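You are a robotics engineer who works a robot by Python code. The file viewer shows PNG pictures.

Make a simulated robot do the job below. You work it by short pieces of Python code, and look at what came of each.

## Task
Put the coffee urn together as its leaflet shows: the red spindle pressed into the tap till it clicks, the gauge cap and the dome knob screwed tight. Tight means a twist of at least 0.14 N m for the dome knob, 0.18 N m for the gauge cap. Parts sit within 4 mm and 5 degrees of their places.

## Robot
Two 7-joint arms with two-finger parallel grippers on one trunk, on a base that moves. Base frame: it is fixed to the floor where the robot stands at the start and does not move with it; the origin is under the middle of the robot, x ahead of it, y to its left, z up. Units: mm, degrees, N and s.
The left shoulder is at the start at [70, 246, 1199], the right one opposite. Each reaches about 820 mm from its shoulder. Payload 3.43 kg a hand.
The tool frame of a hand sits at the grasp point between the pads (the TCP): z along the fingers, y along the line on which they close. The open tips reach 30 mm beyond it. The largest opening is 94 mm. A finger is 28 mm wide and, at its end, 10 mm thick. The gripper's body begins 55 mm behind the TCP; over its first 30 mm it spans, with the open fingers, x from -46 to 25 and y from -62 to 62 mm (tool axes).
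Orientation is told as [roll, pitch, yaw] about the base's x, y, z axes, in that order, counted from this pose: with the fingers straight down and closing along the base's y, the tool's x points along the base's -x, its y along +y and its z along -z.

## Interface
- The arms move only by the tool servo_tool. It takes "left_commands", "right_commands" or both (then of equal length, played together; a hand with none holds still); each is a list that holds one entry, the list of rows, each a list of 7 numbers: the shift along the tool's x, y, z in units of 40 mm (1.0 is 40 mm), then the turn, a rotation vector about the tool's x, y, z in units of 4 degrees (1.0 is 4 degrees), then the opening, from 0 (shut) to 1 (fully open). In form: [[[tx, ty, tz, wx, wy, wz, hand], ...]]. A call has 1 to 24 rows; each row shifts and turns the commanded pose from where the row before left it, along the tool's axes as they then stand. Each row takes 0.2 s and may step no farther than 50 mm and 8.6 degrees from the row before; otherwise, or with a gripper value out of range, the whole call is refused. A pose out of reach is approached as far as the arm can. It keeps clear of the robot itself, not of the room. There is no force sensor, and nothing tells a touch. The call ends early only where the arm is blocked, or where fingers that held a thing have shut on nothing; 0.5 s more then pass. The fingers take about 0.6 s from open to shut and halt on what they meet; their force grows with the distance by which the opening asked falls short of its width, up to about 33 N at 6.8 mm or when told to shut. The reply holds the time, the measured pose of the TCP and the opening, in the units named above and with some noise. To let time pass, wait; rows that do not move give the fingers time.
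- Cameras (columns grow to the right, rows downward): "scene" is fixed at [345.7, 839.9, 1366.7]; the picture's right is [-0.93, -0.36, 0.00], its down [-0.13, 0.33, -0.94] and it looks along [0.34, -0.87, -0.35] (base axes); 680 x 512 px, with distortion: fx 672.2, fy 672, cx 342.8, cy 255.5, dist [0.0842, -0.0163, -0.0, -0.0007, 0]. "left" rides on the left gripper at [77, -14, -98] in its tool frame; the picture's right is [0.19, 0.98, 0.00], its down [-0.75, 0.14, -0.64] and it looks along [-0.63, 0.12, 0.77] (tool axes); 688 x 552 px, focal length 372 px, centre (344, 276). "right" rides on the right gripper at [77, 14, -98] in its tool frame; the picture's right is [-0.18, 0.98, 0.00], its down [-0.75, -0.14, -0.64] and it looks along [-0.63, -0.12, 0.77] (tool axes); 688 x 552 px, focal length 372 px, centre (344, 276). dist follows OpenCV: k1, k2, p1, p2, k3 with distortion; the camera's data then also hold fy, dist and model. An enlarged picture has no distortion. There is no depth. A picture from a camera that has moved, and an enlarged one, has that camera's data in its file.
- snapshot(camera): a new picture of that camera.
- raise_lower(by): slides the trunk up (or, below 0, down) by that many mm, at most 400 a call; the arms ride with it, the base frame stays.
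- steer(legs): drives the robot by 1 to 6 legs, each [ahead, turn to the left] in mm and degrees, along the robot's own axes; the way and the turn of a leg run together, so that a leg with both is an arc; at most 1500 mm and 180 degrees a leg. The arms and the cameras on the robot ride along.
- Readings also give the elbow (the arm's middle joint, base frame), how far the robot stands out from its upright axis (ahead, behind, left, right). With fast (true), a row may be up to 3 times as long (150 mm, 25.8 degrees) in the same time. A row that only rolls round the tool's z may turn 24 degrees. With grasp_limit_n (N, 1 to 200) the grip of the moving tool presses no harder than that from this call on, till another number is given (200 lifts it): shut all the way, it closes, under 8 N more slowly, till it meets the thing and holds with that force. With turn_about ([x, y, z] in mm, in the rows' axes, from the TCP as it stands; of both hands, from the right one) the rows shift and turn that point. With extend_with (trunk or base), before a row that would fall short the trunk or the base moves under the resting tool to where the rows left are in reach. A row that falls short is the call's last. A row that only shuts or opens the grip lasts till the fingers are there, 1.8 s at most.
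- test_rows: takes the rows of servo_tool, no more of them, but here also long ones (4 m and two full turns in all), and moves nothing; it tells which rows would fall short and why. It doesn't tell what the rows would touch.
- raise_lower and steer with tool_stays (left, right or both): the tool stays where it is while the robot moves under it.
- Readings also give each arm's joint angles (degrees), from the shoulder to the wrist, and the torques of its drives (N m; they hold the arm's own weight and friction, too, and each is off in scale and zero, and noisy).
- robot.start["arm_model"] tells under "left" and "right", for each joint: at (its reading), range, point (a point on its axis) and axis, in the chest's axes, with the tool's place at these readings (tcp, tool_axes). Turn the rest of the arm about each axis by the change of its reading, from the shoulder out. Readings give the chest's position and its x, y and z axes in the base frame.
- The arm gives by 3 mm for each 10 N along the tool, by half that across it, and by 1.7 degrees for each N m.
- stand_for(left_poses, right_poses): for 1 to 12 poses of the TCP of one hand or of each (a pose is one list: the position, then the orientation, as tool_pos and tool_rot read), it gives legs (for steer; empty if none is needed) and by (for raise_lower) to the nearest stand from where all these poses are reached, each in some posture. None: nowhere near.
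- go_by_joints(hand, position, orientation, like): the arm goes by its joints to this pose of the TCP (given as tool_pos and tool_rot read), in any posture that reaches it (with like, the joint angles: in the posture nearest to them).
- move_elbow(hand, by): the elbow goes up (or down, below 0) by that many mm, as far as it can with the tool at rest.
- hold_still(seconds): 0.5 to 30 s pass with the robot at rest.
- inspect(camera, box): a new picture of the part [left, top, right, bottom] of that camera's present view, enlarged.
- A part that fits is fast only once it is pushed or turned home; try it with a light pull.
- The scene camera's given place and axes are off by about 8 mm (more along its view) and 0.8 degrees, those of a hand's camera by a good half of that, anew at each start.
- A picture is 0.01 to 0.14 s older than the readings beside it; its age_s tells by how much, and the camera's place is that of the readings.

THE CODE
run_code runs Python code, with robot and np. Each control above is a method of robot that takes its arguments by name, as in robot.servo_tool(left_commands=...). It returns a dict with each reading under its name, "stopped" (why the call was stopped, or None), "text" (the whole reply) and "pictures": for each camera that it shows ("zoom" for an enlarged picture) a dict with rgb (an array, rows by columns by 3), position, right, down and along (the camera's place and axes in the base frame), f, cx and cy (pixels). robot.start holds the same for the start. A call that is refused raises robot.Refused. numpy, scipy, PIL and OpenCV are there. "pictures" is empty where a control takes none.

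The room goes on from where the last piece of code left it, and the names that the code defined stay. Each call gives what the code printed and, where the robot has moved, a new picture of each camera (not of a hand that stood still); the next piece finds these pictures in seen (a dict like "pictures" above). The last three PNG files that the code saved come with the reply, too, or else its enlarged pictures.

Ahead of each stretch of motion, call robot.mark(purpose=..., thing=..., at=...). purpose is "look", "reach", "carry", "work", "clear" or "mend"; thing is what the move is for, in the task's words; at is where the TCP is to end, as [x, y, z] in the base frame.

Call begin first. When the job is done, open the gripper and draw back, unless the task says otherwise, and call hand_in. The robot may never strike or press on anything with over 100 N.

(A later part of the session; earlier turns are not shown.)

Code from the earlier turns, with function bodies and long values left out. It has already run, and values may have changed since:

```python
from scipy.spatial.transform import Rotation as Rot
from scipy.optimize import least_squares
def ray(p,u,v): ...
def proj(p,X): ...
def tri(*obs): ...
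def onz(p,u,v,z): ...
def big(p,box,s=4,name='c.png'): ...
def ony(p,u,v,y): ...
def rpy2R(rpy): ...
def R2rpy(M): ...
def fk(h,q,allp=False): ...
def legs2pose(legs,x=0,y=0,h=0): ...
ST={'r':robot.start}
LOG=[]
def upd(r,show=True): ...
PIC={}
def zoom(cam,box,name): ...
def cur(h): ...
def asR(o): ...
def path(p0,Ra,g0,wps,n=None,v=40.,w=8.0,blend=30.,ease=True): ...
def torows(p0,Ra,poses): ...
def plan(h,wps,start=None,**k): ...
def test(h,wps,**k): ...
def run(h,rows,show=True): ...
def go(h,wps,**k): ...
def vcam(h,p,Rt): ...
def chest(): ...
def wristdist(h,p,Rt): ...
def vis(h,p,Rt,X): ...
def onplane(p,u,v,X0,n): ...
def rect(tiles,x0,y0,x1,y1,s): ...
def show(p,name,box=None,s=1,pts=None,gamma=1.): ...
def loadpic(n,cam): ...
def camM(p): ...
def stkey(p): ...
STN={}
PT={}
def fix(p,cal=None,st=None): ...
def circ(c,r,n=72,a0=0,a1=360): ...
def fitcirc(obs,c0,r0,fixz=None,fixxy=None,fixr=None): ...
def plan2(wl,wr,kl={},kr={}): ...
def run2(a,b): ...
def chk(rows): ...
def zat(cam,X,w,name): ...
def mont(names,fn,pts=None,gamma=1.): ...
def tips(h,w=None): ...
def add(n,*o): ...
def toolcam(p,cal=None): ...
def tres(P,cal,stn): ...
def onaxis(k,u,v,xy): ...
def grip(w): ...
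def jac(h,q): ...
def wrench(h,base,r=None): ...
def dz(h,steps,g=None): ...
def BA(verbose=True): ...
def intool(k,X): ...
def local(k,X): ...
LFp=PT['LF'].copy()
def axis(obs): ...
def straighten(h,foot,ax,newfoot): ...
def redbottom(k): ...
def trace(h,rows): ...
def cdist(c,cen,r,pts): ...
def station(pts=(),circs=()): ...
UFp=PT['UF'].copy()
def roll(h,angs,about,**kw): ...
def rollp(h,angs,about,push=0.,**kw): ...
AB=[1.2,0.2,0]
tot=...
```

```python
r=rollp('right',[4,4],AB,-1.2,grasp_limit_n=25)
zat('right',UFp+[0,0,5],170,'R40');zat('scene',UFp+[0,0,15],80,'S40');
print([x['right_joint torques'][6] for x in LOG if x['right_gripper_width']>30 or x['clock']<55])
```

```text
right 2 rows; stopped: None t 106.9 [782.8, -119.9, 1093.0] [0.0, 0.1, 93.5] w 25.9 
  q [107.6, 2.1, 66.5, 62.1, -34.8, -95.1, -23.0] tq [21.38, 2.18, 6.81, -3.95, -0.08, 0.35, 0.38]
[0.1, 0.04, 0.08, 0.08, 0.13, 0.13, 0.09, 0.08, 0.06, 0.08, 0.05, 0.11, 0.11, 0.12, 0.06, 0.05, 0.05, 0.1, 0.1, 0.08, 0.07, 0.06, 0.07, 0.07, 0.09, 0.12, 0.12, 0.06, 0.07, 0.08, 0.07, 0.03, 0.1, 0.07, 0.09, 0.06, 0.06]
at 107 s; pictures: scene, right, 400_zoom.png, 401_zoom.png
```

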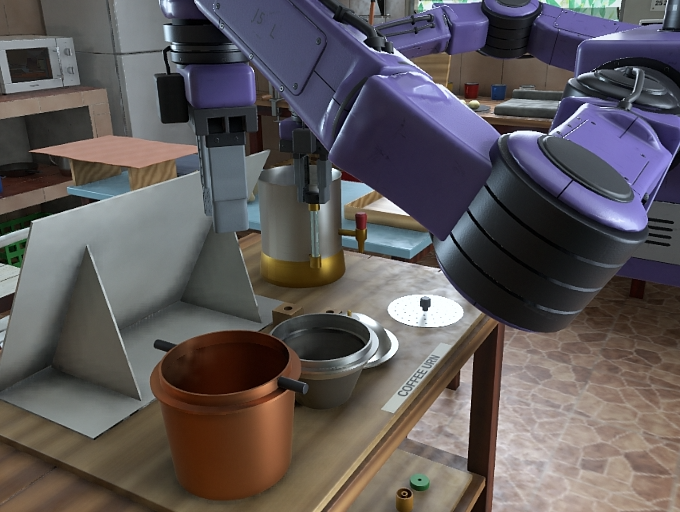

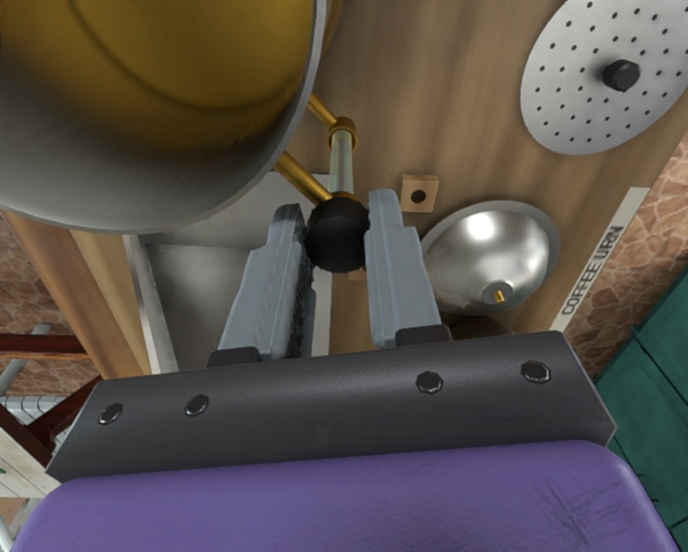

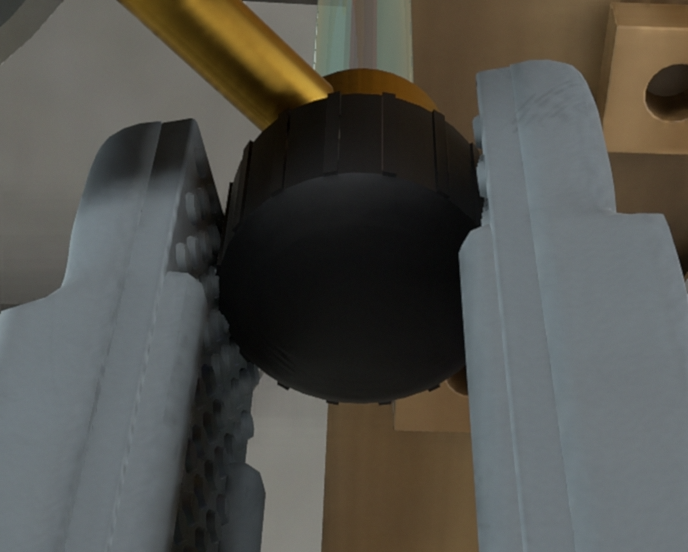

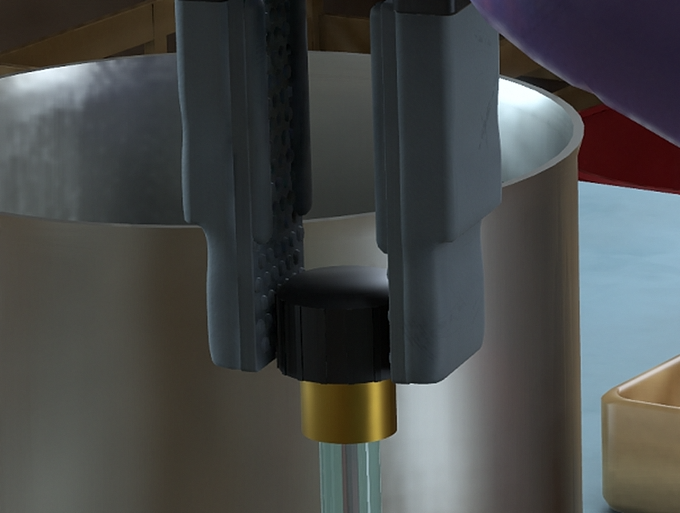

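```python
add('sc2',('L26pot',157,437));add('H2',('L26pot',92,367,3),('S_pot',61,128,3),('L0b',386,490,3))
add('H1',('S_basket',253,397))
BA(False)
fl=fitcirc({'S_pot':[(38,270),(607,210),(250,386),(450,351)],'L26pot':[(53,70),(606,190),(350,446),(100,272),(570,330),(230,410)]},[688,328,1011],79);print('flange',fl)
co=fitcirc({'S_pot':[(71,225),(571,185),(370,77),(260,326),(200,100),(130,300)],'L26pot':[(76,105),(572,200),(365,432),(540,325),(230,395)]},[688,328,1023],69);print('collar out',co)
ci=fitcirc({'S_pot':[(80,222),(562,183),(370,81),(260,320)],'L26pot':[(84,105),(564,200),(365,424),(532,325)]},[688,328,1023],66.5);print('collar in',ci)
URN=fitcirc({'S_rim':[(576,222),(340,169),(330,289),(200,282),(450,279)],'L14urn':[(37,220),(260,27),(385,528),(598,300),(450,89),(150,447),(100,80)],'R26urn':[(600,44),(300,138),(100,312),(450,73),(180,225)]},[850,-210,1080],78);print('urn',URN)
d=PT['H1']-PT['H2'];print('handle dir',np.degrees(np.arctan2(d[1],d[0])),(PT['H1']+PT['H2'])/2,np.linalg.norm(d))
for k in('TP','UF'): d=PT[k]-URN[0];print(k,np.degrees(np.arctan2(d[1],d[0]))%360,np.hypot(*d[:2]))
def u2(a): return np.array([np.cos(np.radians(a)),np.sin(np.radians(a)),0])
g0=co[0]+72.8*u2(130)+[0,0,11];g1=URN[0]+72.8*u2(130)+[0,0,25]
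W=[g0,g0+[0,0,120],[670,60,1238],[685,-75,1240],[g1[0],g1[1],1240],g1]
p,Rt=cur('left');print(robot.test_rows(left_commands=[torows(p,Rt,[(np.array(w,float),rpy2R([0,0,40]),.3) for w in W])])['text'],[round(wristdist('left',w,[0,0,40])) for w in W])
```

```text
scene [ -4.21  -6.19 -33.21  -0.63  -0.42   0.71]
left [-3.71  5.07 -4.44 -0.23 -0.06 -0.14]
right [ 2.86 -1.29 -4.92  0.19 -0.21 -0.32]
{'UF': [781.1, -118.1, 1069.1], 'LF': [781.0, -118.1, 965.9], 'TP': [732.2, -213.7, 990.9], 'GC': [612.2, -246.4, 906.3], 'KT': [533.1, -233.8, 931.1], 'SK': [585.4, -121.0, 914.8], 'SP': [724.0, -40.8, 939.5], 'TT': [772.2, 12.6, 1008.4], 'ST': [616.9, 17.5, 955.3], 'H1': [590.5, 341.4, 1015.5], 'ST2': [657.3, 43.5, 955.8], 'H2': [788.0, 312.9, 1015.5]}
[('UF', 'R26', [-6.1, -4.5]), ('GC', 'R1small', [-0.7, 2.4]), ('GC', 'R12', [0.7, 3.3]), ('KT', 'R1small', [-0.4, -2.6]), ('KT', 'R0a', [1.1, -3.0]), ('bk4', 'R1fit', [2.7, 0.2]), ('pc2', 'R26lf', [14.3, -0.8]), ('bc', 'R12bc', [3.7, 0.1]), ('ST2', 'L4lid', [5.2, -0.9])]
flange (array([ 689.17,  327.85, 1011.85]), 78.89, 1.69)
collar out (array([ 689.25,  327.73, 1022.06]), 68.96, 1.83)
collar in (array([ 688.96,  327.58, 1022.1 ]), 66.58, 0.6)
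urn (array([ 849.98, -211.17, 1080.79]), 76.25, 2.31)
handle dir 171.79129546699576 [ 689.24  327.18 1015.51] 199.54853295451443
TP 181.21386903254344 117.79808747660456
UF 126.51327988227183 115.74051255465197
left hand would fall short: row 5, 6 (row 5: the arm would meet the other arm; short by 132.0 mm and 0.0 degrees; no clear posture reaches the last pose from here; it does with the base 200.0 mm ahead and 0.0 to the left; with extend_with the robot looks for a place from which the rows are in reach) [351, 361, 398, 476, 610, 586]
at 107 s; pictures: scene
```

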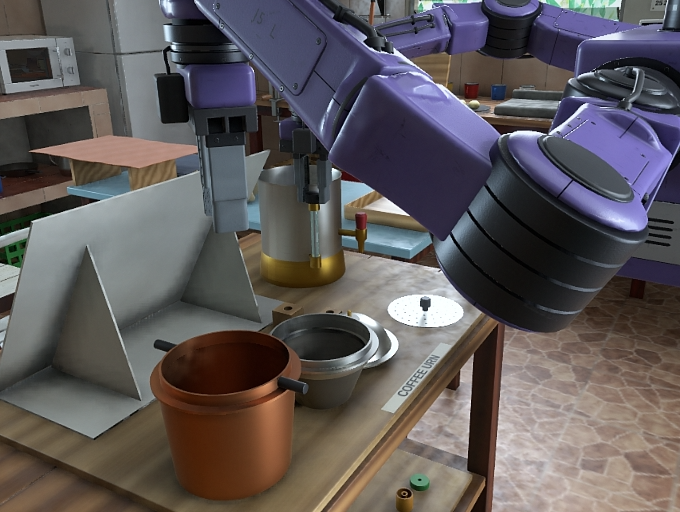

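```python
pr,Rr=cur('right')
robot.mark(purpose='clear',thing='gauge cap',at=[570,-300,1090])
ST['kw']=dict(grasp_limit_n=200);r=run('right',grip(36))
POTC=np.array([689.1,327.7,1022.1]);g0=POTC+72.8*u2(130)+[0,0,11]
robot.mark(purpose='reach',thing='inner pot',at=g0.tolist())
a,b=plan2([(g0+[0,0,45],[0,0,40],34),(g0,[0,0,40],32,18)],[(pr+[0,0,42],[0,0,93],36,16),([690,-215,1130],[0,0,60],36),([570,-300,1090],[0,0,20],36)],kr=dict(blend=15))
print(chk(a),chk(b));t=robot.test_rows(left_commands=[a],right_commands=[b])['text'];print(t)
if 'every row is in reach' in t:
    r=run2(a,b);print(g0)
    zat('scene',POTC+[-20,0,-20],220,'S41');zat('left',g0+[0,0,-20],220,'L41');zat('scene',LFp+[0,0,60],130,'S41g')
```

```text
right 1 rows; stopped: None t 108.3 [780.7, -117.7, 1096.0] [0.0, 0.1, 93.4] w 36.1 
  q [107.8, 2.1, 66.5, 62.3, -34.7, -95.0, -22.7] tq [19.85, 2.54, 6.1, -3.07, -0.04, -0.01, 0.12]
(13, np.float64(21.3), np.float64(0.1)) (13, np.float64(31.7), np.float64(7.9))
every row is in reach
stopped: None t 111.3
left [641.3, 384.5, 1032.9] [0.1, 0.0, 39.8] w 31.2 q [116.5, 113.6, 63.6, 122.6, -61.3, -115.4, 101.2] tq [4.17, -8.37, 7.12, 2.47, 0.12, 0.14, -0.09]
right [567.6, -297.9, 1086.8] [0.3, -0.3, 20.1] w 36.1 q [142.9, 47.8, 37.3, 127.8, -45.8, -76.1, 48.4] tq [11.95, -2.71, 5.94, -2.59, 0.07, -0.12, 0.1]
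[ 642.31  383.47 1033.1 ]
at 111 s; pictures: scene, right, left, 408_zoom.png, 410_zoom.png, 411_zoom.png
```

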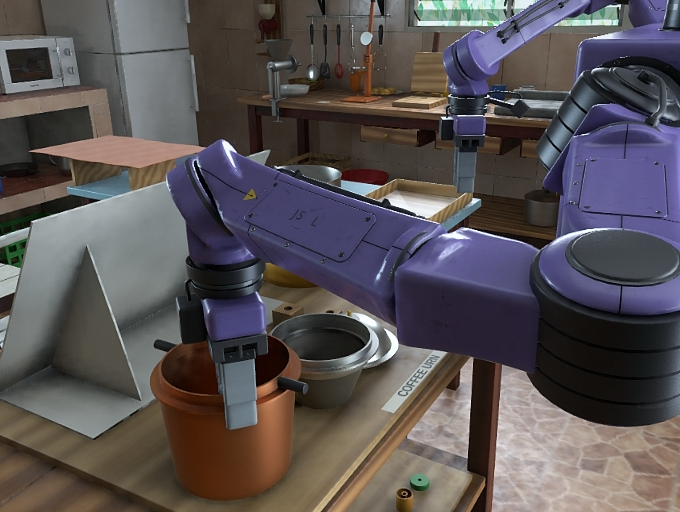

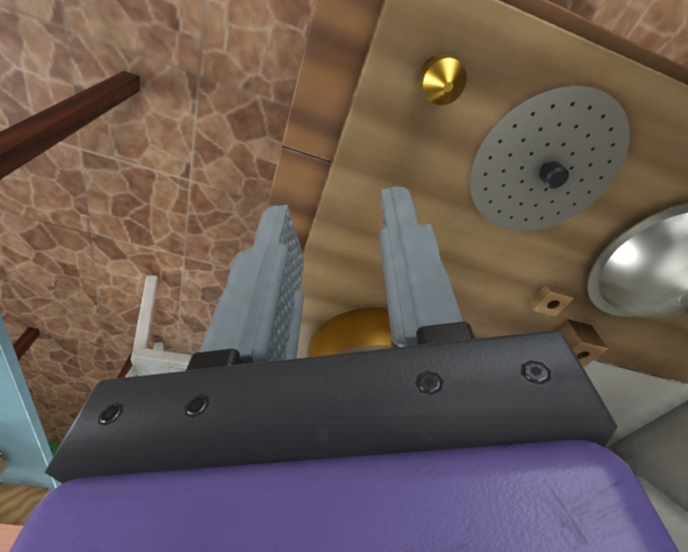

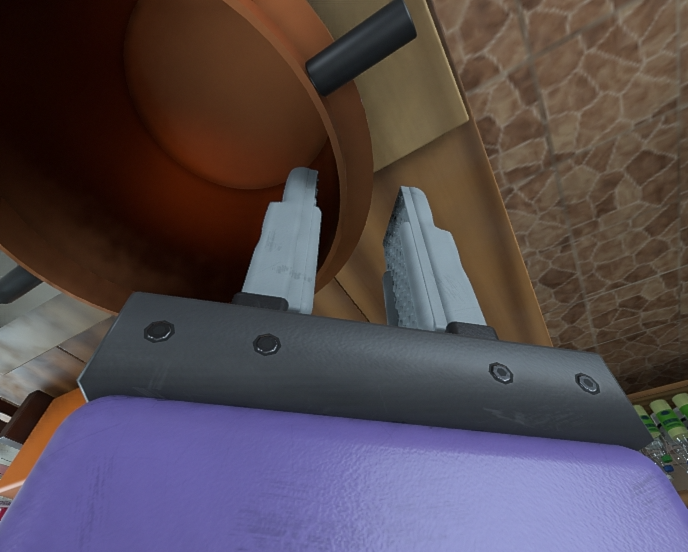

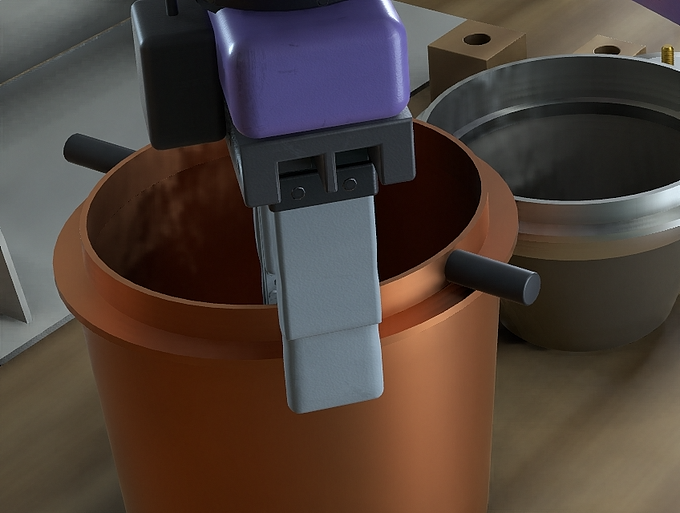

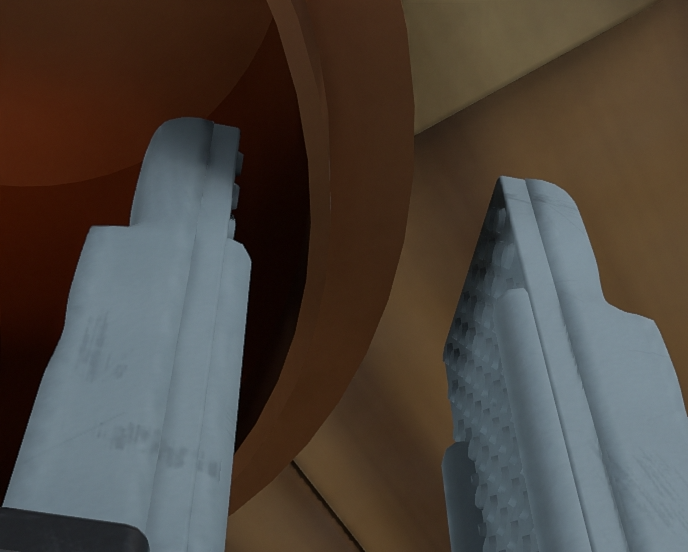

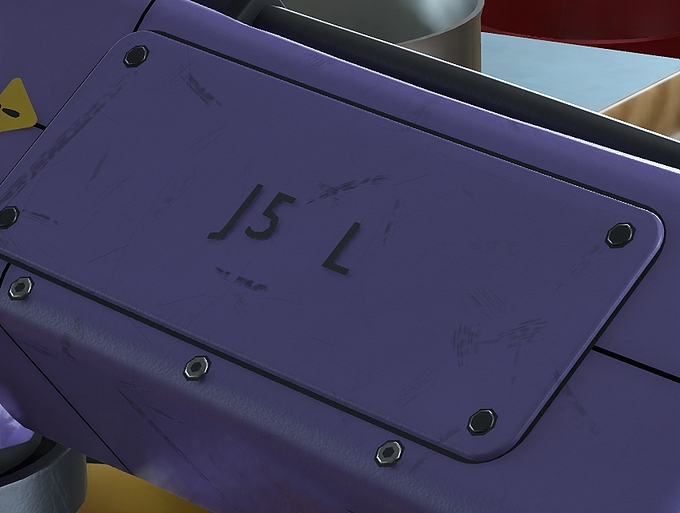

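```python
URNC=np.array([850.5,-211.2,1080.4]);g1=URNC+72.8*u2(130)+[0,0,25]
W=[g0+[0,0,120],[670,60,1238],[685,-75,1240],[g1[0],g1[1],1240],g1]
p,Rt=cur('left');t=robot.test_rows(left_commands=[torows(p,Rt,[(np.array(w,float),rpy2R([0,0,40]),.3) for w in W])])['text'];print(t)
PIC['L41f']=dict(seen['left'],cam='left');freeL=ST['r']
r=run('left',grip(0))
robot.mark(purpose='carry',thing='inner pot',at=g1.tolist())
r=run('left',dz('left',[-3,-7,-10,-6]));print(wrench('left',freeL))
zat('scene',POTC+[-20,0,-50],260,'S42');zoom('left',[0,0,440,353],'L42');
```

```text
every row is in reach
left 1 rows; stopped: None t 112.1 [641.6, 384.7, 1032.5] [0.1, -0.2, 39.9] w 13.3 
  q [116.5, 113.7, 63.6, 122.9, -61.7, -115.2, 101.3] tq [3.43, -8.38, 6.92, 3.12, 0.22, 0.1, 0.04]
left 4 rows; stopped: None t 113.2 [642.0, 386.3, 1057.3] [0.5, -0.2, 39.9] w 13.3 
  q [117.0, 112.8, 67.5, 123.0, -55.9, -121.3, 105.2] tq [4.82, -9.44, 8.7, 2.49, 0.24, 0.27, 0.11]
[ 0.01 -0.48  4.95 -0.01  0.09  0.2 ]
at 113 s; pictures: scene, left, 416_zoom.png, 417_zoom.png
```

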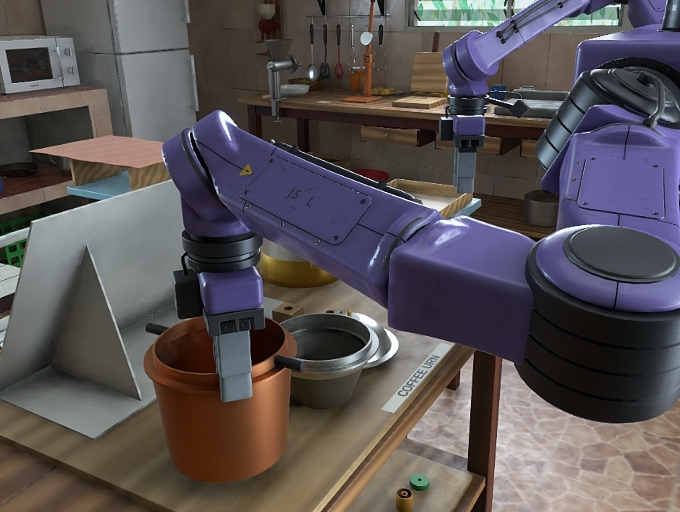

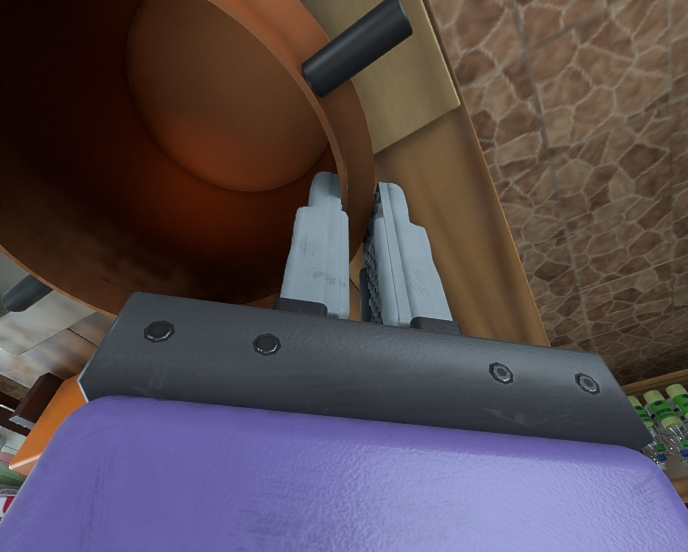

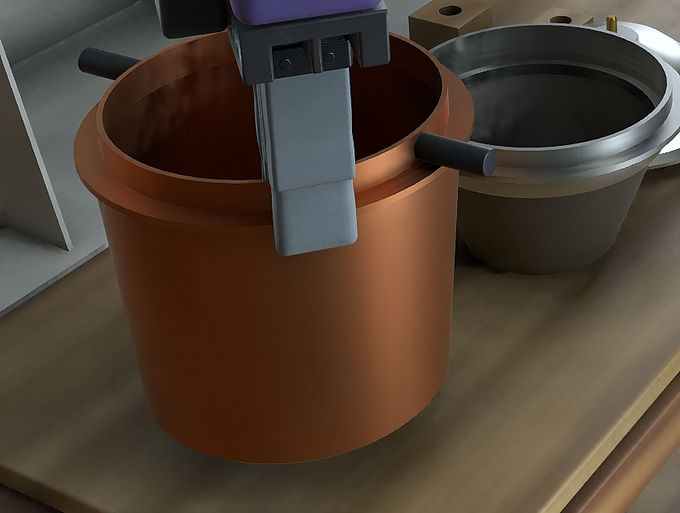

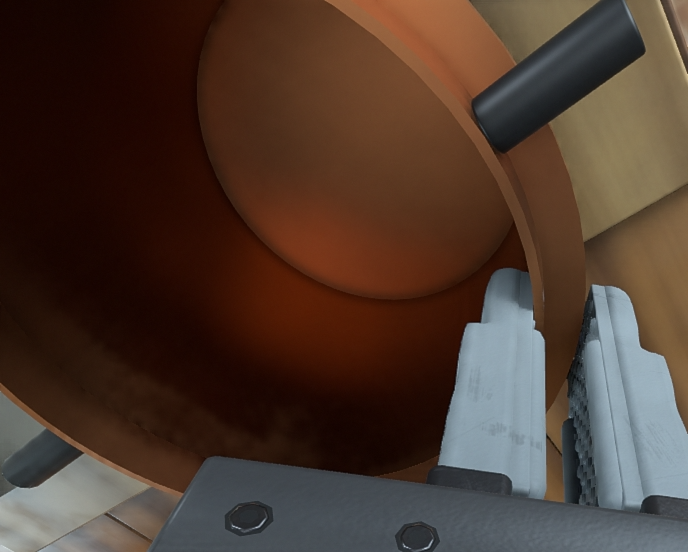

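```python
def cdist3(c,X,pts):
    uv=proj(c,X);t=np.roll(uv,-1,0)-np.roll(uv,1,0);t/=np.linalg.norm(t,axis=1)[:,None];out=[]
    for q in pts:
        q=np.array(q)+.5;i=np.argmin(np.linalg.norm(uv-q,axis=1));d=q-uv[i];out.append(d[0]*t[i,1]-d[1]*t[i,0])
    return out
def fitbody(circs,pts,c0,free=None):
    def f(x):
        Q=Rot.from_rotvec(np.radians(x[3:6])).as_matrix();r=[]
        cam=lambda k:(fix(PIC[k],None,np.r_[x[6:9],0,0,0]+STN.get(stkey(PIC[k]),np.zeros(6))) if PIC[k]['cam']!='scene' else fix(PIC[k]))
        for k,rad,z,ps in circs: r+=cdist3(cam(k),circ([0,0,z],rad,720)@Q.T+x[:3],ps)
        for k,X,u,v,w in pts: r+=list((proj(cam(k),Q@np.array(X)+x[:3])[0]-[u+.5,v+.5])/w)
        return np.r_[r,x[6:9]/(free or .01),x[5]*.05]
    s=least_squares(f,np.r_[c0,np.zeros(6)],loss='soft_l1');print('pose',s.x,'rms',np.sqrt(np.mean(s.fun[:-4]**2)).round(2),np.round(s.fun[:-4],0))
    return s.x[:3],Rot.from_rotvec(np.radians(s.x[3:6])).as_matrix()
print(fitcirc({'L41f':[(124,55),(246,190),(150,138),(305,170),(138,3)]},POTC-[0,0,129],60,fixz=893))
h1=99.8*u2(171.8)+[0,0,-6.5];h2=-99.8*u2(171.8)+[0,0,-6.5]
c,Q=fitbody([('L42',60.3,-129,[(197,90),(390,299),(240,222),(480,268),(220,3)]),('L42',66.6,0,[(328,0),(400,53),(480,153),(520,233),(0,383),(100,450)]),('L42',78.9,-10.3,[(470,0),(570,170),(585,270)]),
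 ('S42',78.9,-10.3,[(75,160),(474,118),(230,225)]),('S42',69,0,[(97,122),(449,95),(240,185)])],[('S42',h1,490,162,1.5),('S42',h2,85,60,3)],POTC+[0,0,23],free=1.)
```

```text
(array([689.6, 328.5, 893. ]), 62.3, 0.78)
pose [ 690.63  331.47 1047.3    -0.33   -0.03    2.54    0.36   -0.3    -1.77] rms 3.59 [ -0.  -8.  -7. -11.  -2.   2.  -0.   2.   0.   1.   4.  -2.  -2.   0.  -1.  -1.  -0.   0.  -2.   1.   2.   1.  -0.  -1.]
at 113 s; pictures: none, as the robot has not moved
```

```python
c,Q=fitbody([('L42',62.3,-129,[(197,90),(390,299),(240,222),(480,268),(220,3)]),('L42',66.6,0,[(328,0),(400,53),(480,153),(520,233),(0,383),(100,450)]),('L42',78.9,-10.3,[(470,0),(570,170),(585,270)]),
 ('S42',78.9,-10.3,[(75,160),(474,118),(230,225)]),('S42',69,0,[(97,122),(449,95),(240,185)])],[('S42',h1,490,162,1.5),('S42',h2,85,60,3)],POTC+[0,0,23],free=1.)
p,Rt=cur('left')
def handfor(c,Q,cnew,yaw=0.):
    p,Rt=cur('left');D=Rot.from_euler('z',yaw,degrees=True).as_matrix()@Q.T;return np.array(cnew)+D@(p-c),D@Rt
top=URNC+[0,0,132+16]
W=[(p+[0,0,60],Rt,None,22),(*handfor(c,Q,[700,300,1185]),None,32),(*handfor(c,Q,[712,20,1222]),None,36),(*handfor(c,Q,[722,-150,1230]),None,32),(*handfor(c,Q,top),None,24)]
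print([(np.round(w[0]).tolist(),R2rpy(w[1]).round(1).tolist(),round(wristdist('left',w[0],w[1]))) for w in W])
rows=plan('left',W,blend=50);print(chk(rows),robot.test_rows(left_commands=[torows(p,Rt,[(w[0],w[1],0) for w in W])])['text'])
tr=trace('left',rows)+(top-W[-1][0]);print(np.c_[tr,np.linalg.norm(tr[:,:2]-PT['pc2'][:2],axis=1)].round())
```

```text
pose [ 690.51  331.73 1046.69    0.44    0.03    2.38    0.55   -0.79   -0.98] rms 1.84 [ 0. -1. -5. -2. -2.  2. -0.  2. -0.  0.  5. -2. -2.  1. -1. -1. -1.  0. -1.  0.  1.  2.  0.  0.]
[([642.0, 386.0, 1117.0], [0.5, -0.2, 39.9], 355), ([654.0, 357.0, 1195.0], [0.1, 0.0, 37.5], 371), ([666.0, 77.0, 1232.0], [0.1, 0.0, 37.5], 387), ([676.0, -93.0, 1240.0], [0.1, 0.0, 37.5], 481), ([804.0, -155.0, 1239.0], [0.1, 0.0, 37.5], 611)]
(26, np.float64(35.6), np.float64(0.9)) every row is in reach
[[ 688.  330. 1059.  428.]
 [ 688.  330. 1081.  428.]
 [ 689.  327. 1105.  425.]
 [ 692.  320. 1131.  418.]
 [ 696.  309. 1158.  406.]
 [ 699.  289. 1178.  386.]
 [ 702.  260. 1190.  358.]
 [ 703.  225. 1195.  325.]
 [ 705.  190. 1200.  292.]
 [ 706.  154. 1204.  260.]
 [ 708.  119. 1209.  229.]
 [ 709.   84. 1214.  200.]
 [ 711.   50. 1218.  173.]
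 [ 712.   17. 1221.  150.]
 [ 714.  -17. 1224.  131.]
 [ 716.  -49. 1225.  119.]
 [ 718.  -81. 1227.  115.]
 [ 720. -110. 1228.  119.]
 [ 727. -133. 1229.  122.]
 [ 740. -153. 1229.  122.]
 [ 760. -168. 1230.  120.]
 [ 782. -179. 1229.  117.]
 [ 803. -189. 1229.  120.]
 [ 825. -199. 1229.  126.]
 [ 842. -207. 1229.  135.]
 [ 850. -211. 1228.  139.]]
at 113 s; pictures: scene
```

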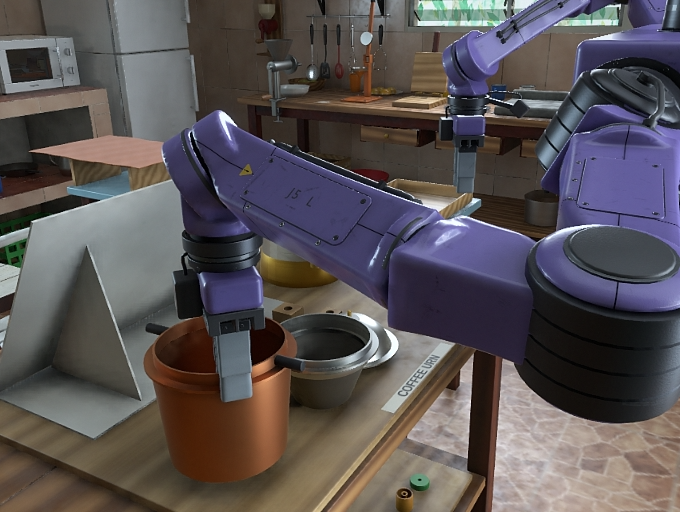

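```python
rows=plan('left',W,blend=50,n=24);print(chk(rows));t=robot.test_rows(left_commands=[rows])['text'];print(t)
if 'every row is in reach' in t:
    r=run('left',rows);print(W[-1][0]);freeL=r
    zat('scene',URNC+[0,0,65],190,'S43');zoom('left',[0,0,440,353],'L43');zat('scene',URNC+[0,0,10],114,'S43b')
```

```text
(24, np.float64(38.7), np.float64(1.0))
every row is in reach
left 24 rows; stopped: None t 119.2 [803.8, -155.3, 1243.2] [-0.1, 0.2, 37.7] w 13.3 
  q [113.0, -5.3, 78.0, 37.0, -21.5, -124.4, 135.2] tq [26.09, 2.99, 5.59, -4.14, 0.22, 0.23, 0.12]
[ 804.29 -154.58 1238.56]
at 119 s; pictures: scene, left, 423_zoom.png, 424_zoom.png, 425_zoom.png
```

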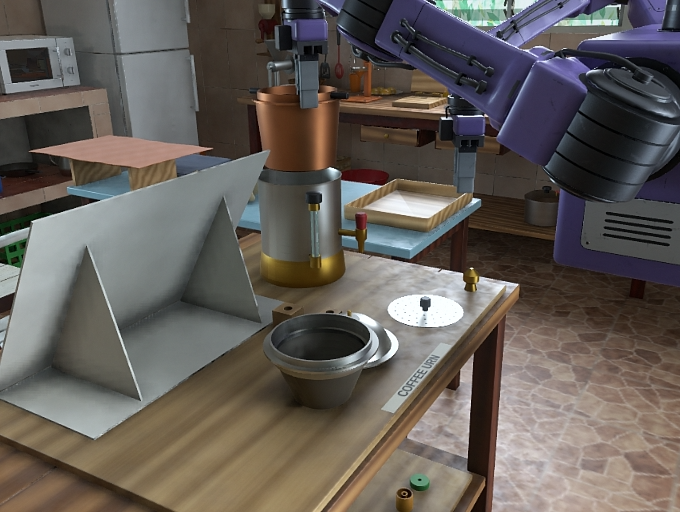

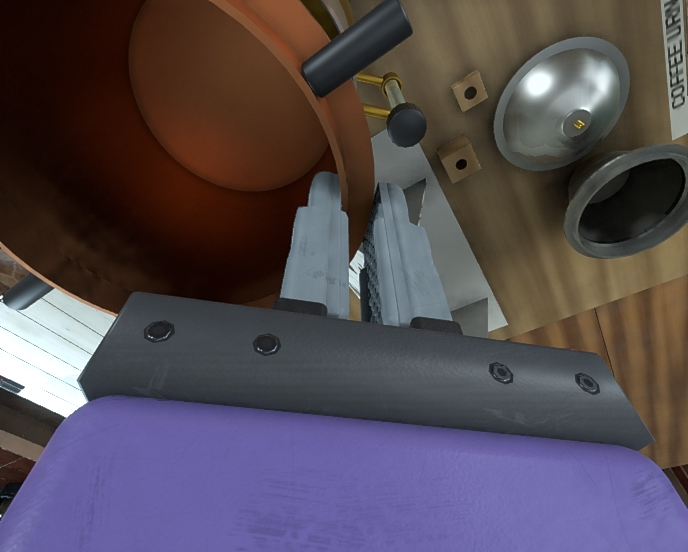

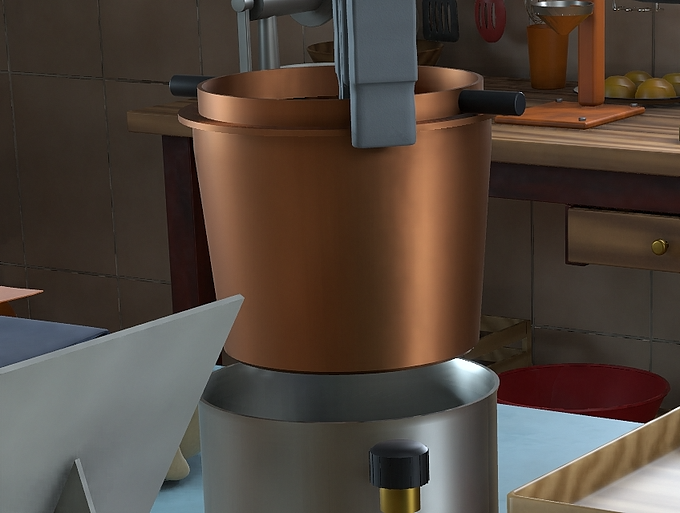

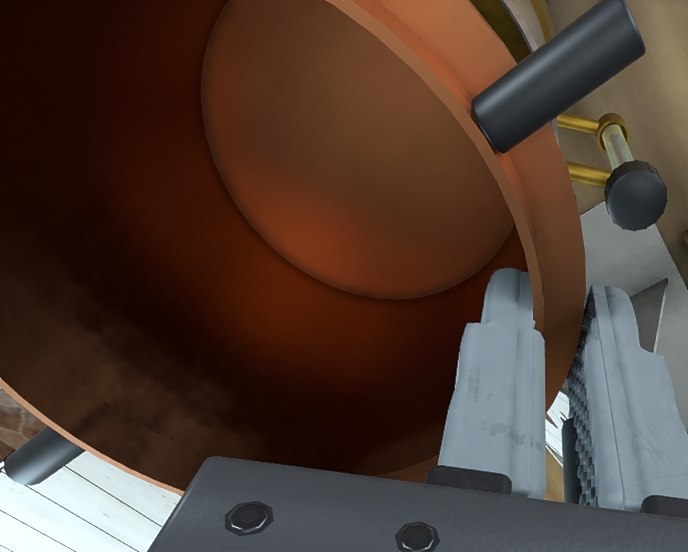

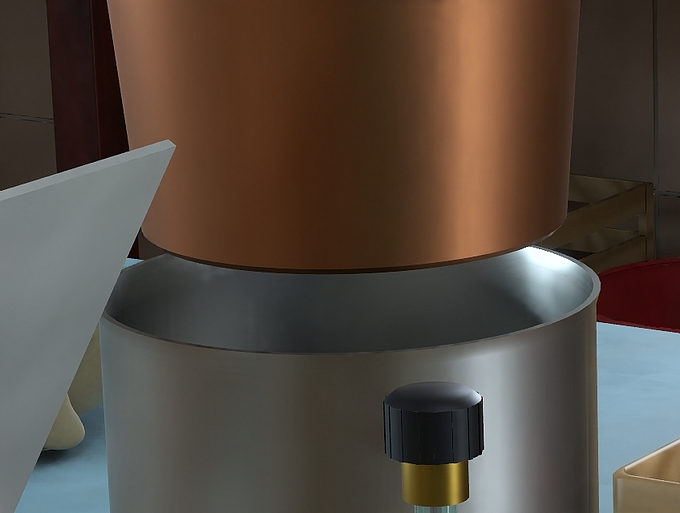

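```python
zat('left',PT['ST2'],114,'L43st');zoom('left',[538,140,688,260],'L43b');zat('left',PT['LF']+[0,0,50],114,'L43g')
c,Q=fitbody([('L43',62.3,-129,[(201,90),(393,299),(243,220),(224,3)]),('L43',66.6,0,[(328,0),(400,53),(480,153),(520,233),(0,386),(100,452)]),('L43',78.9,-10.3,[(470,0),(570,170),(585,270)]),
 ('S43',78.9,-10.3,[(178,115),(497,108)]),('S43',69,0,[(197,85),(484,80),(300,99),(300,66)]),('S43',64.3,-130,[(223,350),(479,343),(350,371)])],[('S43',h1,520,104,1.5),('S43',h2,174,86,2)],top,free=1.)
print(c-URNC, c+Q@[0,0,-130]-URNC)
print(fitcirc({'S43b':[(600,285),(330,355),(200,347),(500,337),(560,320),(120,324)]},URNC,76.6,fixr=76.6,fixz=URNC[2]))
mont(['L43st','L43g'],'a.png',np.array(list(PT.values())));mont(['L43b'],'b.png')
```

```text
pose [ 848.54 -213.84 1230.51    0.21    0.43    0.15    0.36   -2.31   -0.07] rms 1.85 [ 1. -0. -3. -1.  3. -0.  1. -1. -1.  4. -1. -2.  2. -3. -2.  0. -2.  1.  0.  0.  0.  4.  0.  0.  0. -0.]
[ -1.96  -2.64 150.11] [-2.93 -2.16 20.11]
(array([ 850.57, -214.07, 1080.4 ]), 76.6, 0.51)
at 119 s; pictures: a.png, b.png
```

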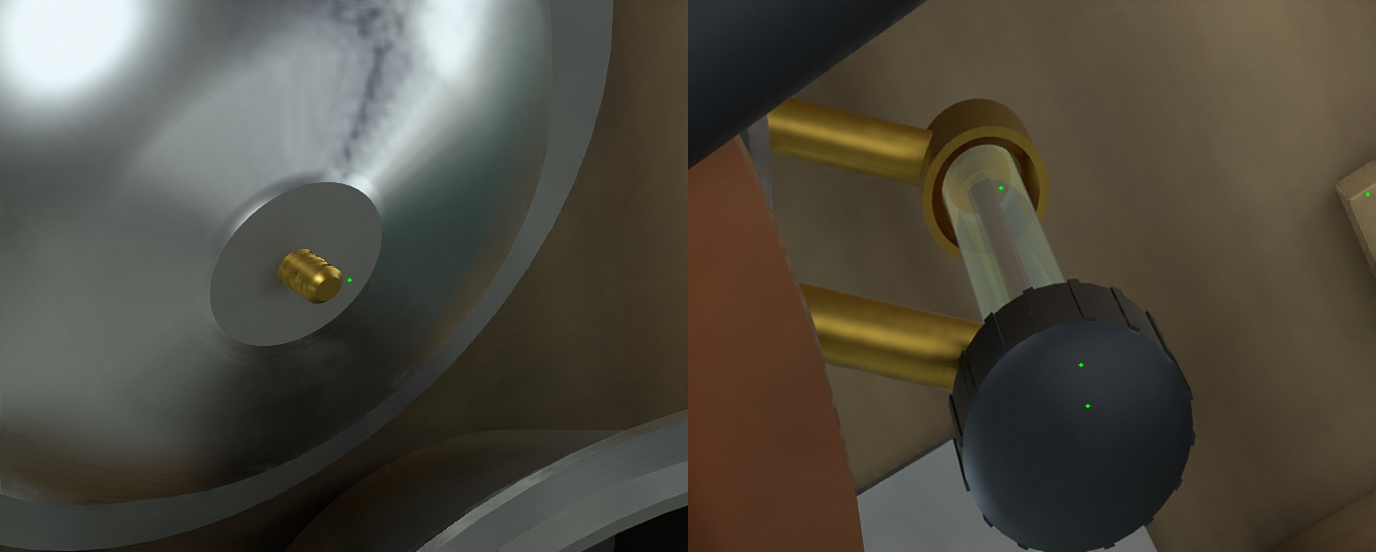

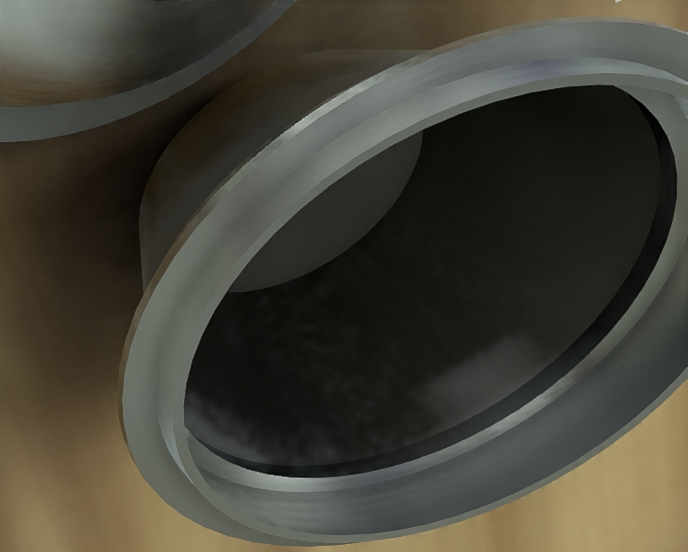

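```python
p,Rt=cur('left');q=p+[1.4,1.1,0]
poses=[(q+[0,0,-z_],Rt,0) for z_ in(8,24,44,64,84,100,112,121,127,131,134,136.5)]
r=run('left',torows(p,Rt,poses));print(poses[-1][0],wrench('left',freeL))
zat('scene',URNC+[0,0,10],130,'S44');zoom('left',[0,0,440,353],'L44');
```

```text
left 12 rows; stopped: None t 122.0 [807.0, -154.8, 1107.2] [-0.4, -0.1, 37.6] w 13.3 
  q [102.7, 1.1, 74.2, 51.8, -38.3, -103.3, 130.1] tq [25.58, 1.6, 6.45, -2.61, 0.27, 0.05, 0.1]
[ 805.2 -154.2 1106.7] [-3.42 -0.49  0.59  0.25 -0.34 -0.05]
at 122 s; pictures: scene, left, 433_zoom.png, 434_zoom.png
```

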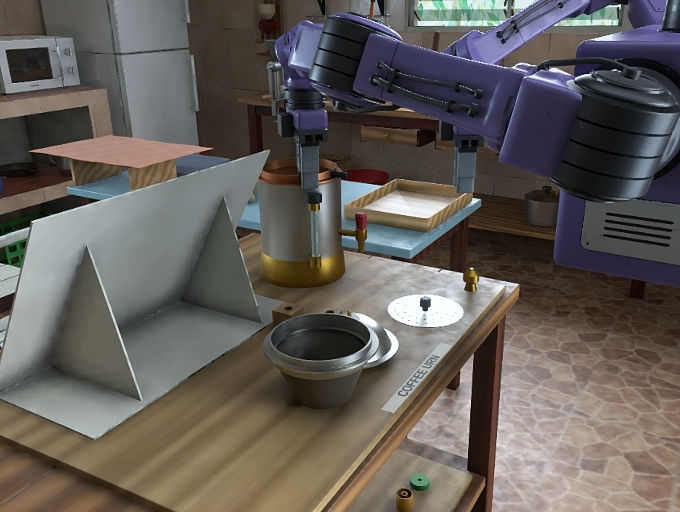

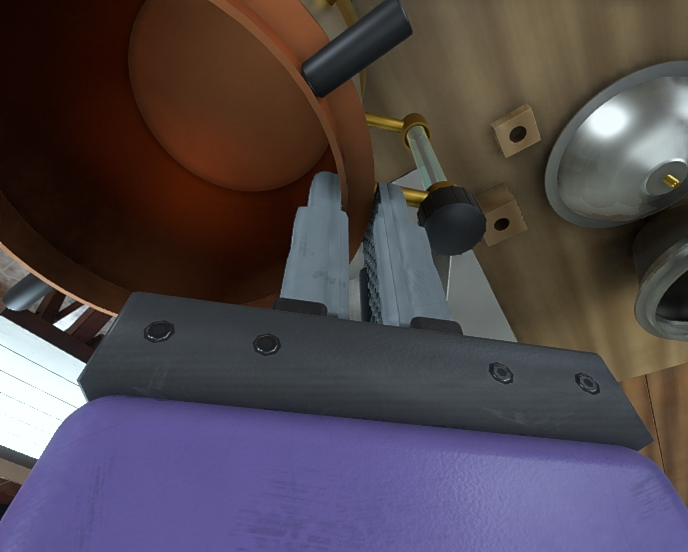

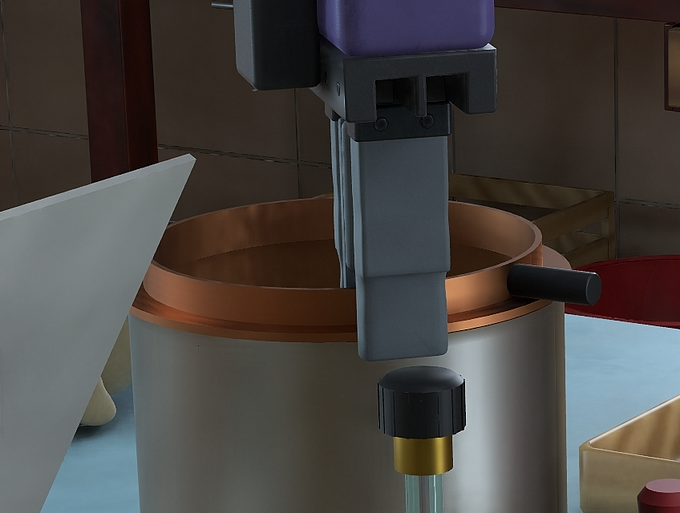

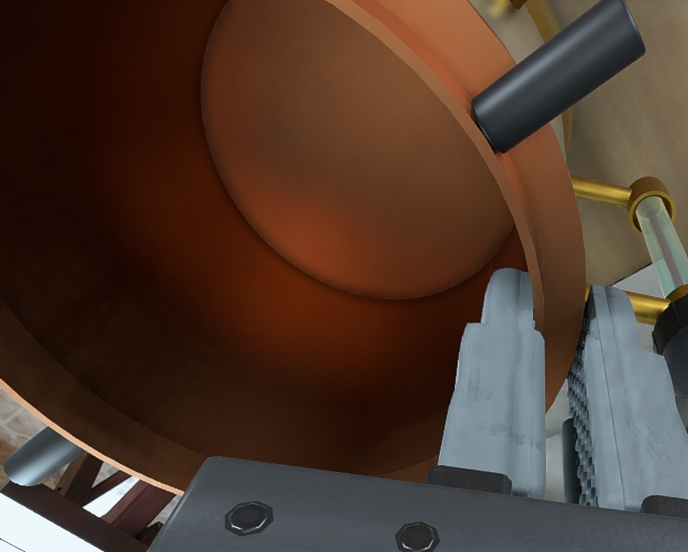

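```python
uv=proj(fix(PIC['S44']),circ([850.57,-214.07,1080.4],76.6,360));f_=uv[(abs(uv[:,0]-300)<3)];print(f_, uv[:,0].max())
print(fitcirc({'S44':[(542,238),(300,291),(300,199),(200,279),(200,214),(490,268)]},URNC+[0,0,13],69,fixr=69,fixxy=[850.57,-214.07]))
BF=fitcirc({'S_basket':[(580,190),(300,322),(450,302)],'L2basket':[(270,318),(661,320),(460,160)],'L0b':[(36,170),(339,180),(185,33),(186,319)]},[650,170,968],74);print('basket flange',BF)
BO=fitcirc({'S_basket':[(551,168),(320,58),(300,276),(450,252),(150,97)],'L2basket':[(288,330),(641,330),(460,194),(465,480)],'L0b':[(54,175),(325,190),(187,60),(188,309)]},[650,170,978],65);print('outer',BO)
BI=fitcirc({'S_basket':[(542,166),(320,63),(300,270),(450,245)],'L2basket':[(296,330),(633,330),(460,201),(465,474)]},[650,170,978],63);print('inner',BI)
print('ledge inner',fitcirc({'S_basket':[(320,128),(450,147),(200,152)],'L2basket':[(315,295),(618,297),(465,433)],'L0b':[(70,175),(303,180),(186,284)]},[650,170,958],58))
print('side',[onaxis('S_basket',u,v,BO[0]) for u,v in((510,300),(455,430),(580,200))], fitcirc({'S_basket':[(300,356),(400,345),(480,318),(240,353)]},[649,168,955],65,fixxy=BO[0][:2]),fitcirc({'S_basket':[(320,488),(400,472),(445,440),(240,470)]},[649,168,890],45,fixxy=BO[0][:2]))
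```

```text
[[300.16 342.65]
 [299.92 235.44]] 568.4449236315887
(array([ 850.57, -214.07, 1095.93]), 69.0, 1.93)
basket flange (array([649.41, 166.97, 968.49]), 73.86, 0.63)
outer (array([649.37, 166.87, 977.65]), 65.58, 2.17)
inner (array([649.28, 166.49, 977.46]), 62.74, 0.94)
ledge inner (array([649.61, 166.83, 957.22]), 58.34, 0.32)
side [(np.float64(54.0), 931.6), (np.float64(37.58), 886.95), (np.float64(74.12), 965.52)] (array([649.37, 166.87, 951.24]), 62.73, 1.63) (array([649.37, 166.87, 892.36]), 37.14, 0.46)
at 122 s; pictures: none, as the robot has not moved
```

```python
r=run('left',dz('left',[2.2])+grip(25));print(wrench('left',freeL))
BASC=np.array([649.4,166.9,977.6]);g0=BASC+67.8*u2(128)+[0,0,13.9];p,Rt=cur('left')
robot.mark(purpose='reach',thing='filter basket',at=g0.tolist())
W=[(p+[0,0,45],[0,0,38],25,18),([735,-85,1160],[0,0,38],30),([g0[0]+5,g0[1]-12,1090],[0,0,38],32),(g0+[0,0,40],[0,0,38],32,25),(g0,[0,0,38],32,16)]
rows=plan('left',W,blend=25);t=robot.test_rows(left_commands=[rows])['text'];print(chk(rows),t)
if 'every row is in reach' in t:
    r=run('left',rows);print(g0);freeL=r
    zat('scene',BASC+[0,0,-20],170,'S45');zoom('left',[0,0,440,353],'L45');zat('scene',URNC+[0,0,10],130,'S45u')
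```

```text
left 2 rows; stopped: None t 122.8 [806.9, -154.8, 1105.2] [-0.4, -0.1, 37.6] w 25.4 
  q [102.6, 1.1, 74.0, 52.1, -38.4, -102.9, 130.1] tq [23.79, 1.07, 5.73, -2.03, 0.18, 0.09, 0.11]
[-3.37 -1.19 -2.84  0.32 -0.43 -0.04]
(20, np.float64(38.5), np.float64(0.2)) every row is in reach
left 20 rows; stopped: None t 127.4 [606.7, 222.4, 992.6] [0.1, 0.3, 38.1] w 32.2 
  q [111.4, 94.4, 53.2, 139.0, -72.8, -97.5, 125.7] tq [6.19, -4.58, 5.76, 3.67, 0.04, 0.13, 0.1]
[607.66 220.33 991.5 ]
at 127 s; pictures: scene, left, 439_zoom.png, 440_zoom.png, 441_zoom.png
```

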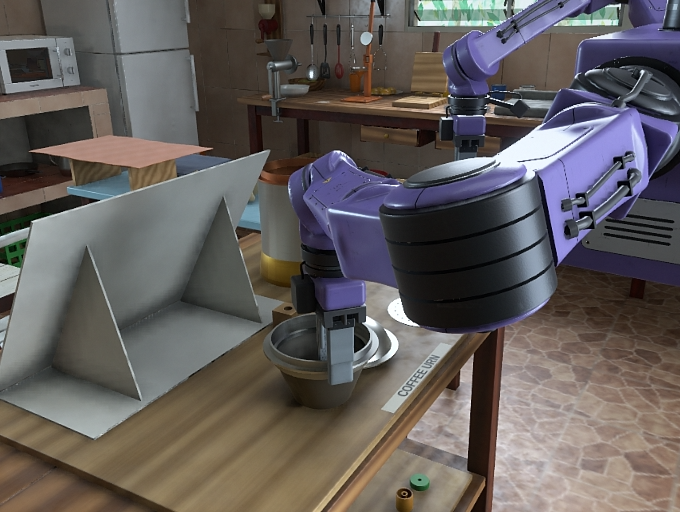

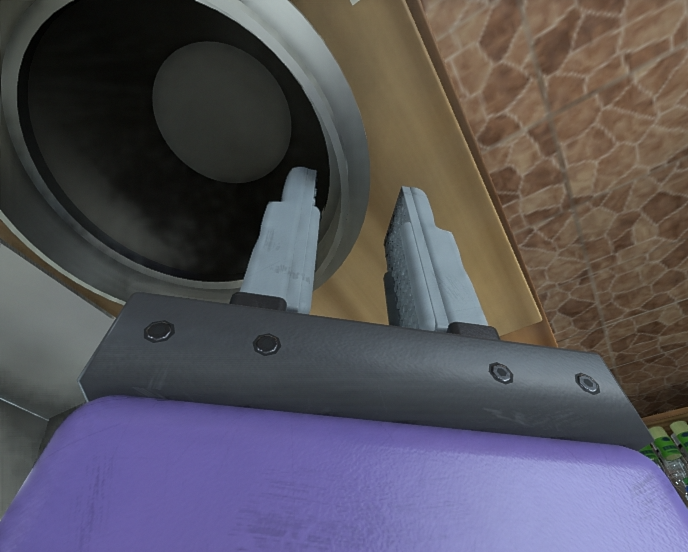

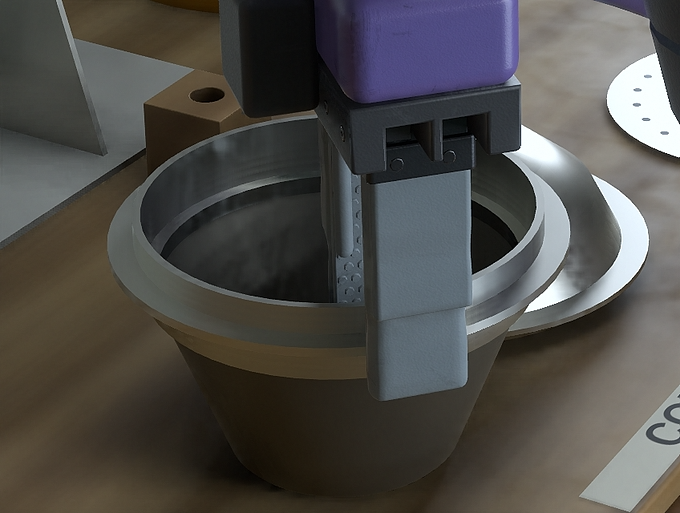

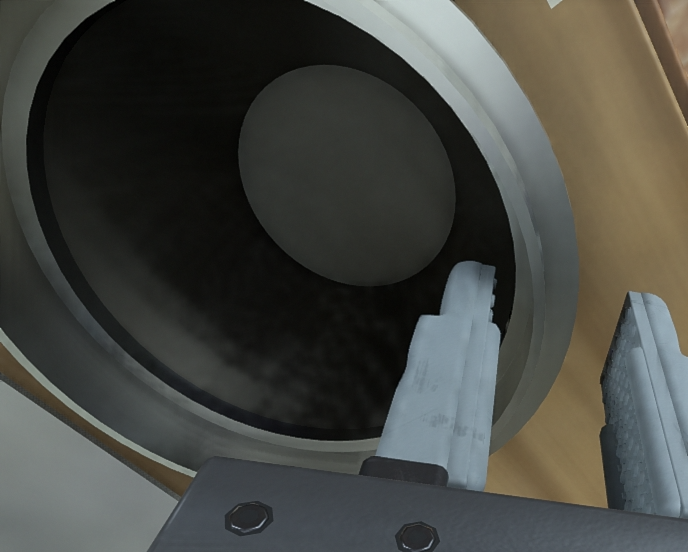

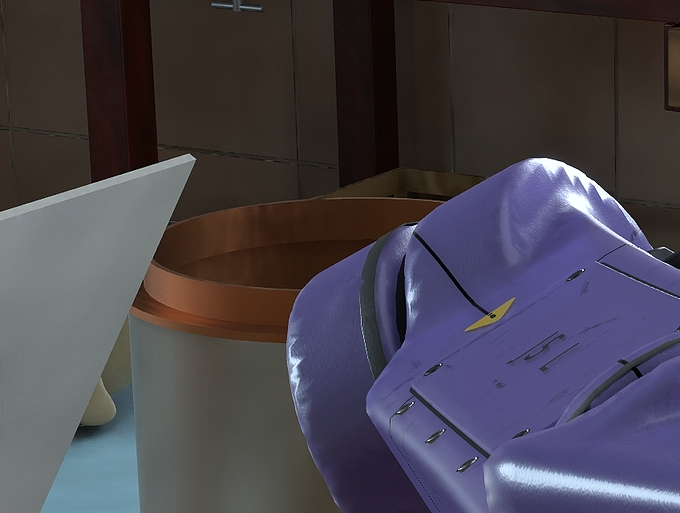

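```python
fb=fitcirc({'L45':[(238,155),(455,195),(325,65),(368,286)]},BASC-[0,0,85],35,fixz=893);print('floor',fb,intool('L45',fb[0]))
p,Rt=cur('left')
r=run('left',torows(p,Rt,[(p-1.5*u2(128)+[0,0,-.8],Rt,22/94)])+grip(0))
zoom('left',[0,0,440,353],'L46')
if 9<r['left_gripper_width']<15:
    p,Rt=cur('left');off=67.8*u2(128)+[0,0,14];Rh=rpy2R([0,0,38])
    robot.mark(purpose='carry',thing='filter basket',at=(URNC+[0,0,27]+off).tolist())
    W=[(p+[0,0,60],Rh,None,24),(off+[690,60,1165],Rh,None,36),(off+[722,-150,1203],Rh,None,36),(off+URNC+[0,0,119],Rh,None,26)]
    rows=plan('left',W,blend=50);t=robot.test_rows(left_commands=[rows])['text'];print(chk(rows),t)
    tr=trace('left',rows)-off;print(np.linalg.norm(tr[:,:2]-PT['pc2'][:2],axis=1).min())
    if 'every row is in reach' in t:
        r=run('left',rows);print(W[-1][0]);freeL=r
        zat('scene',URNC+[0,0,65],160,'S47');zoom('left',[0,0,440,353],'L47')
```

```text
floor (array([650.42, 167.57, 893.  ]), 35.84, 0.09) [ -0.03 -68.92  99.63]
left 2 rows; stopped: None t 128.6 [606.3, 220.7, 992.1] [0.1, 0.3, 38.1] w 11.0 
  q [111.3, 93.8, 53.1, 138.8, -73.0, -97.0, 125.9] tq [5.23, -4.21, 5.45, 3.37, 0.07, 0.27, 0.06]
(21, np.float64(34.1), np.float64(0.1)) every row is in reach
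117.36488626000128
left 21 rows; stopped: None t 133.4 [808.4, -159.1, 1212.3] [0.2, -0.2, 37.7] w 11.0 
  q [110.8, -5.6, 75.3, 37.6, -24.0, -119.3, 132.1] tq [23.88, 3.45, 4.72, -3.13, 0.11, 0.13, 0.03]
[ 808.76 -157.77 1213.4 ]
at 133 s; pictures: scene, left, 444_zoom.png, 447_zoom.png, 448_zoom.png
```

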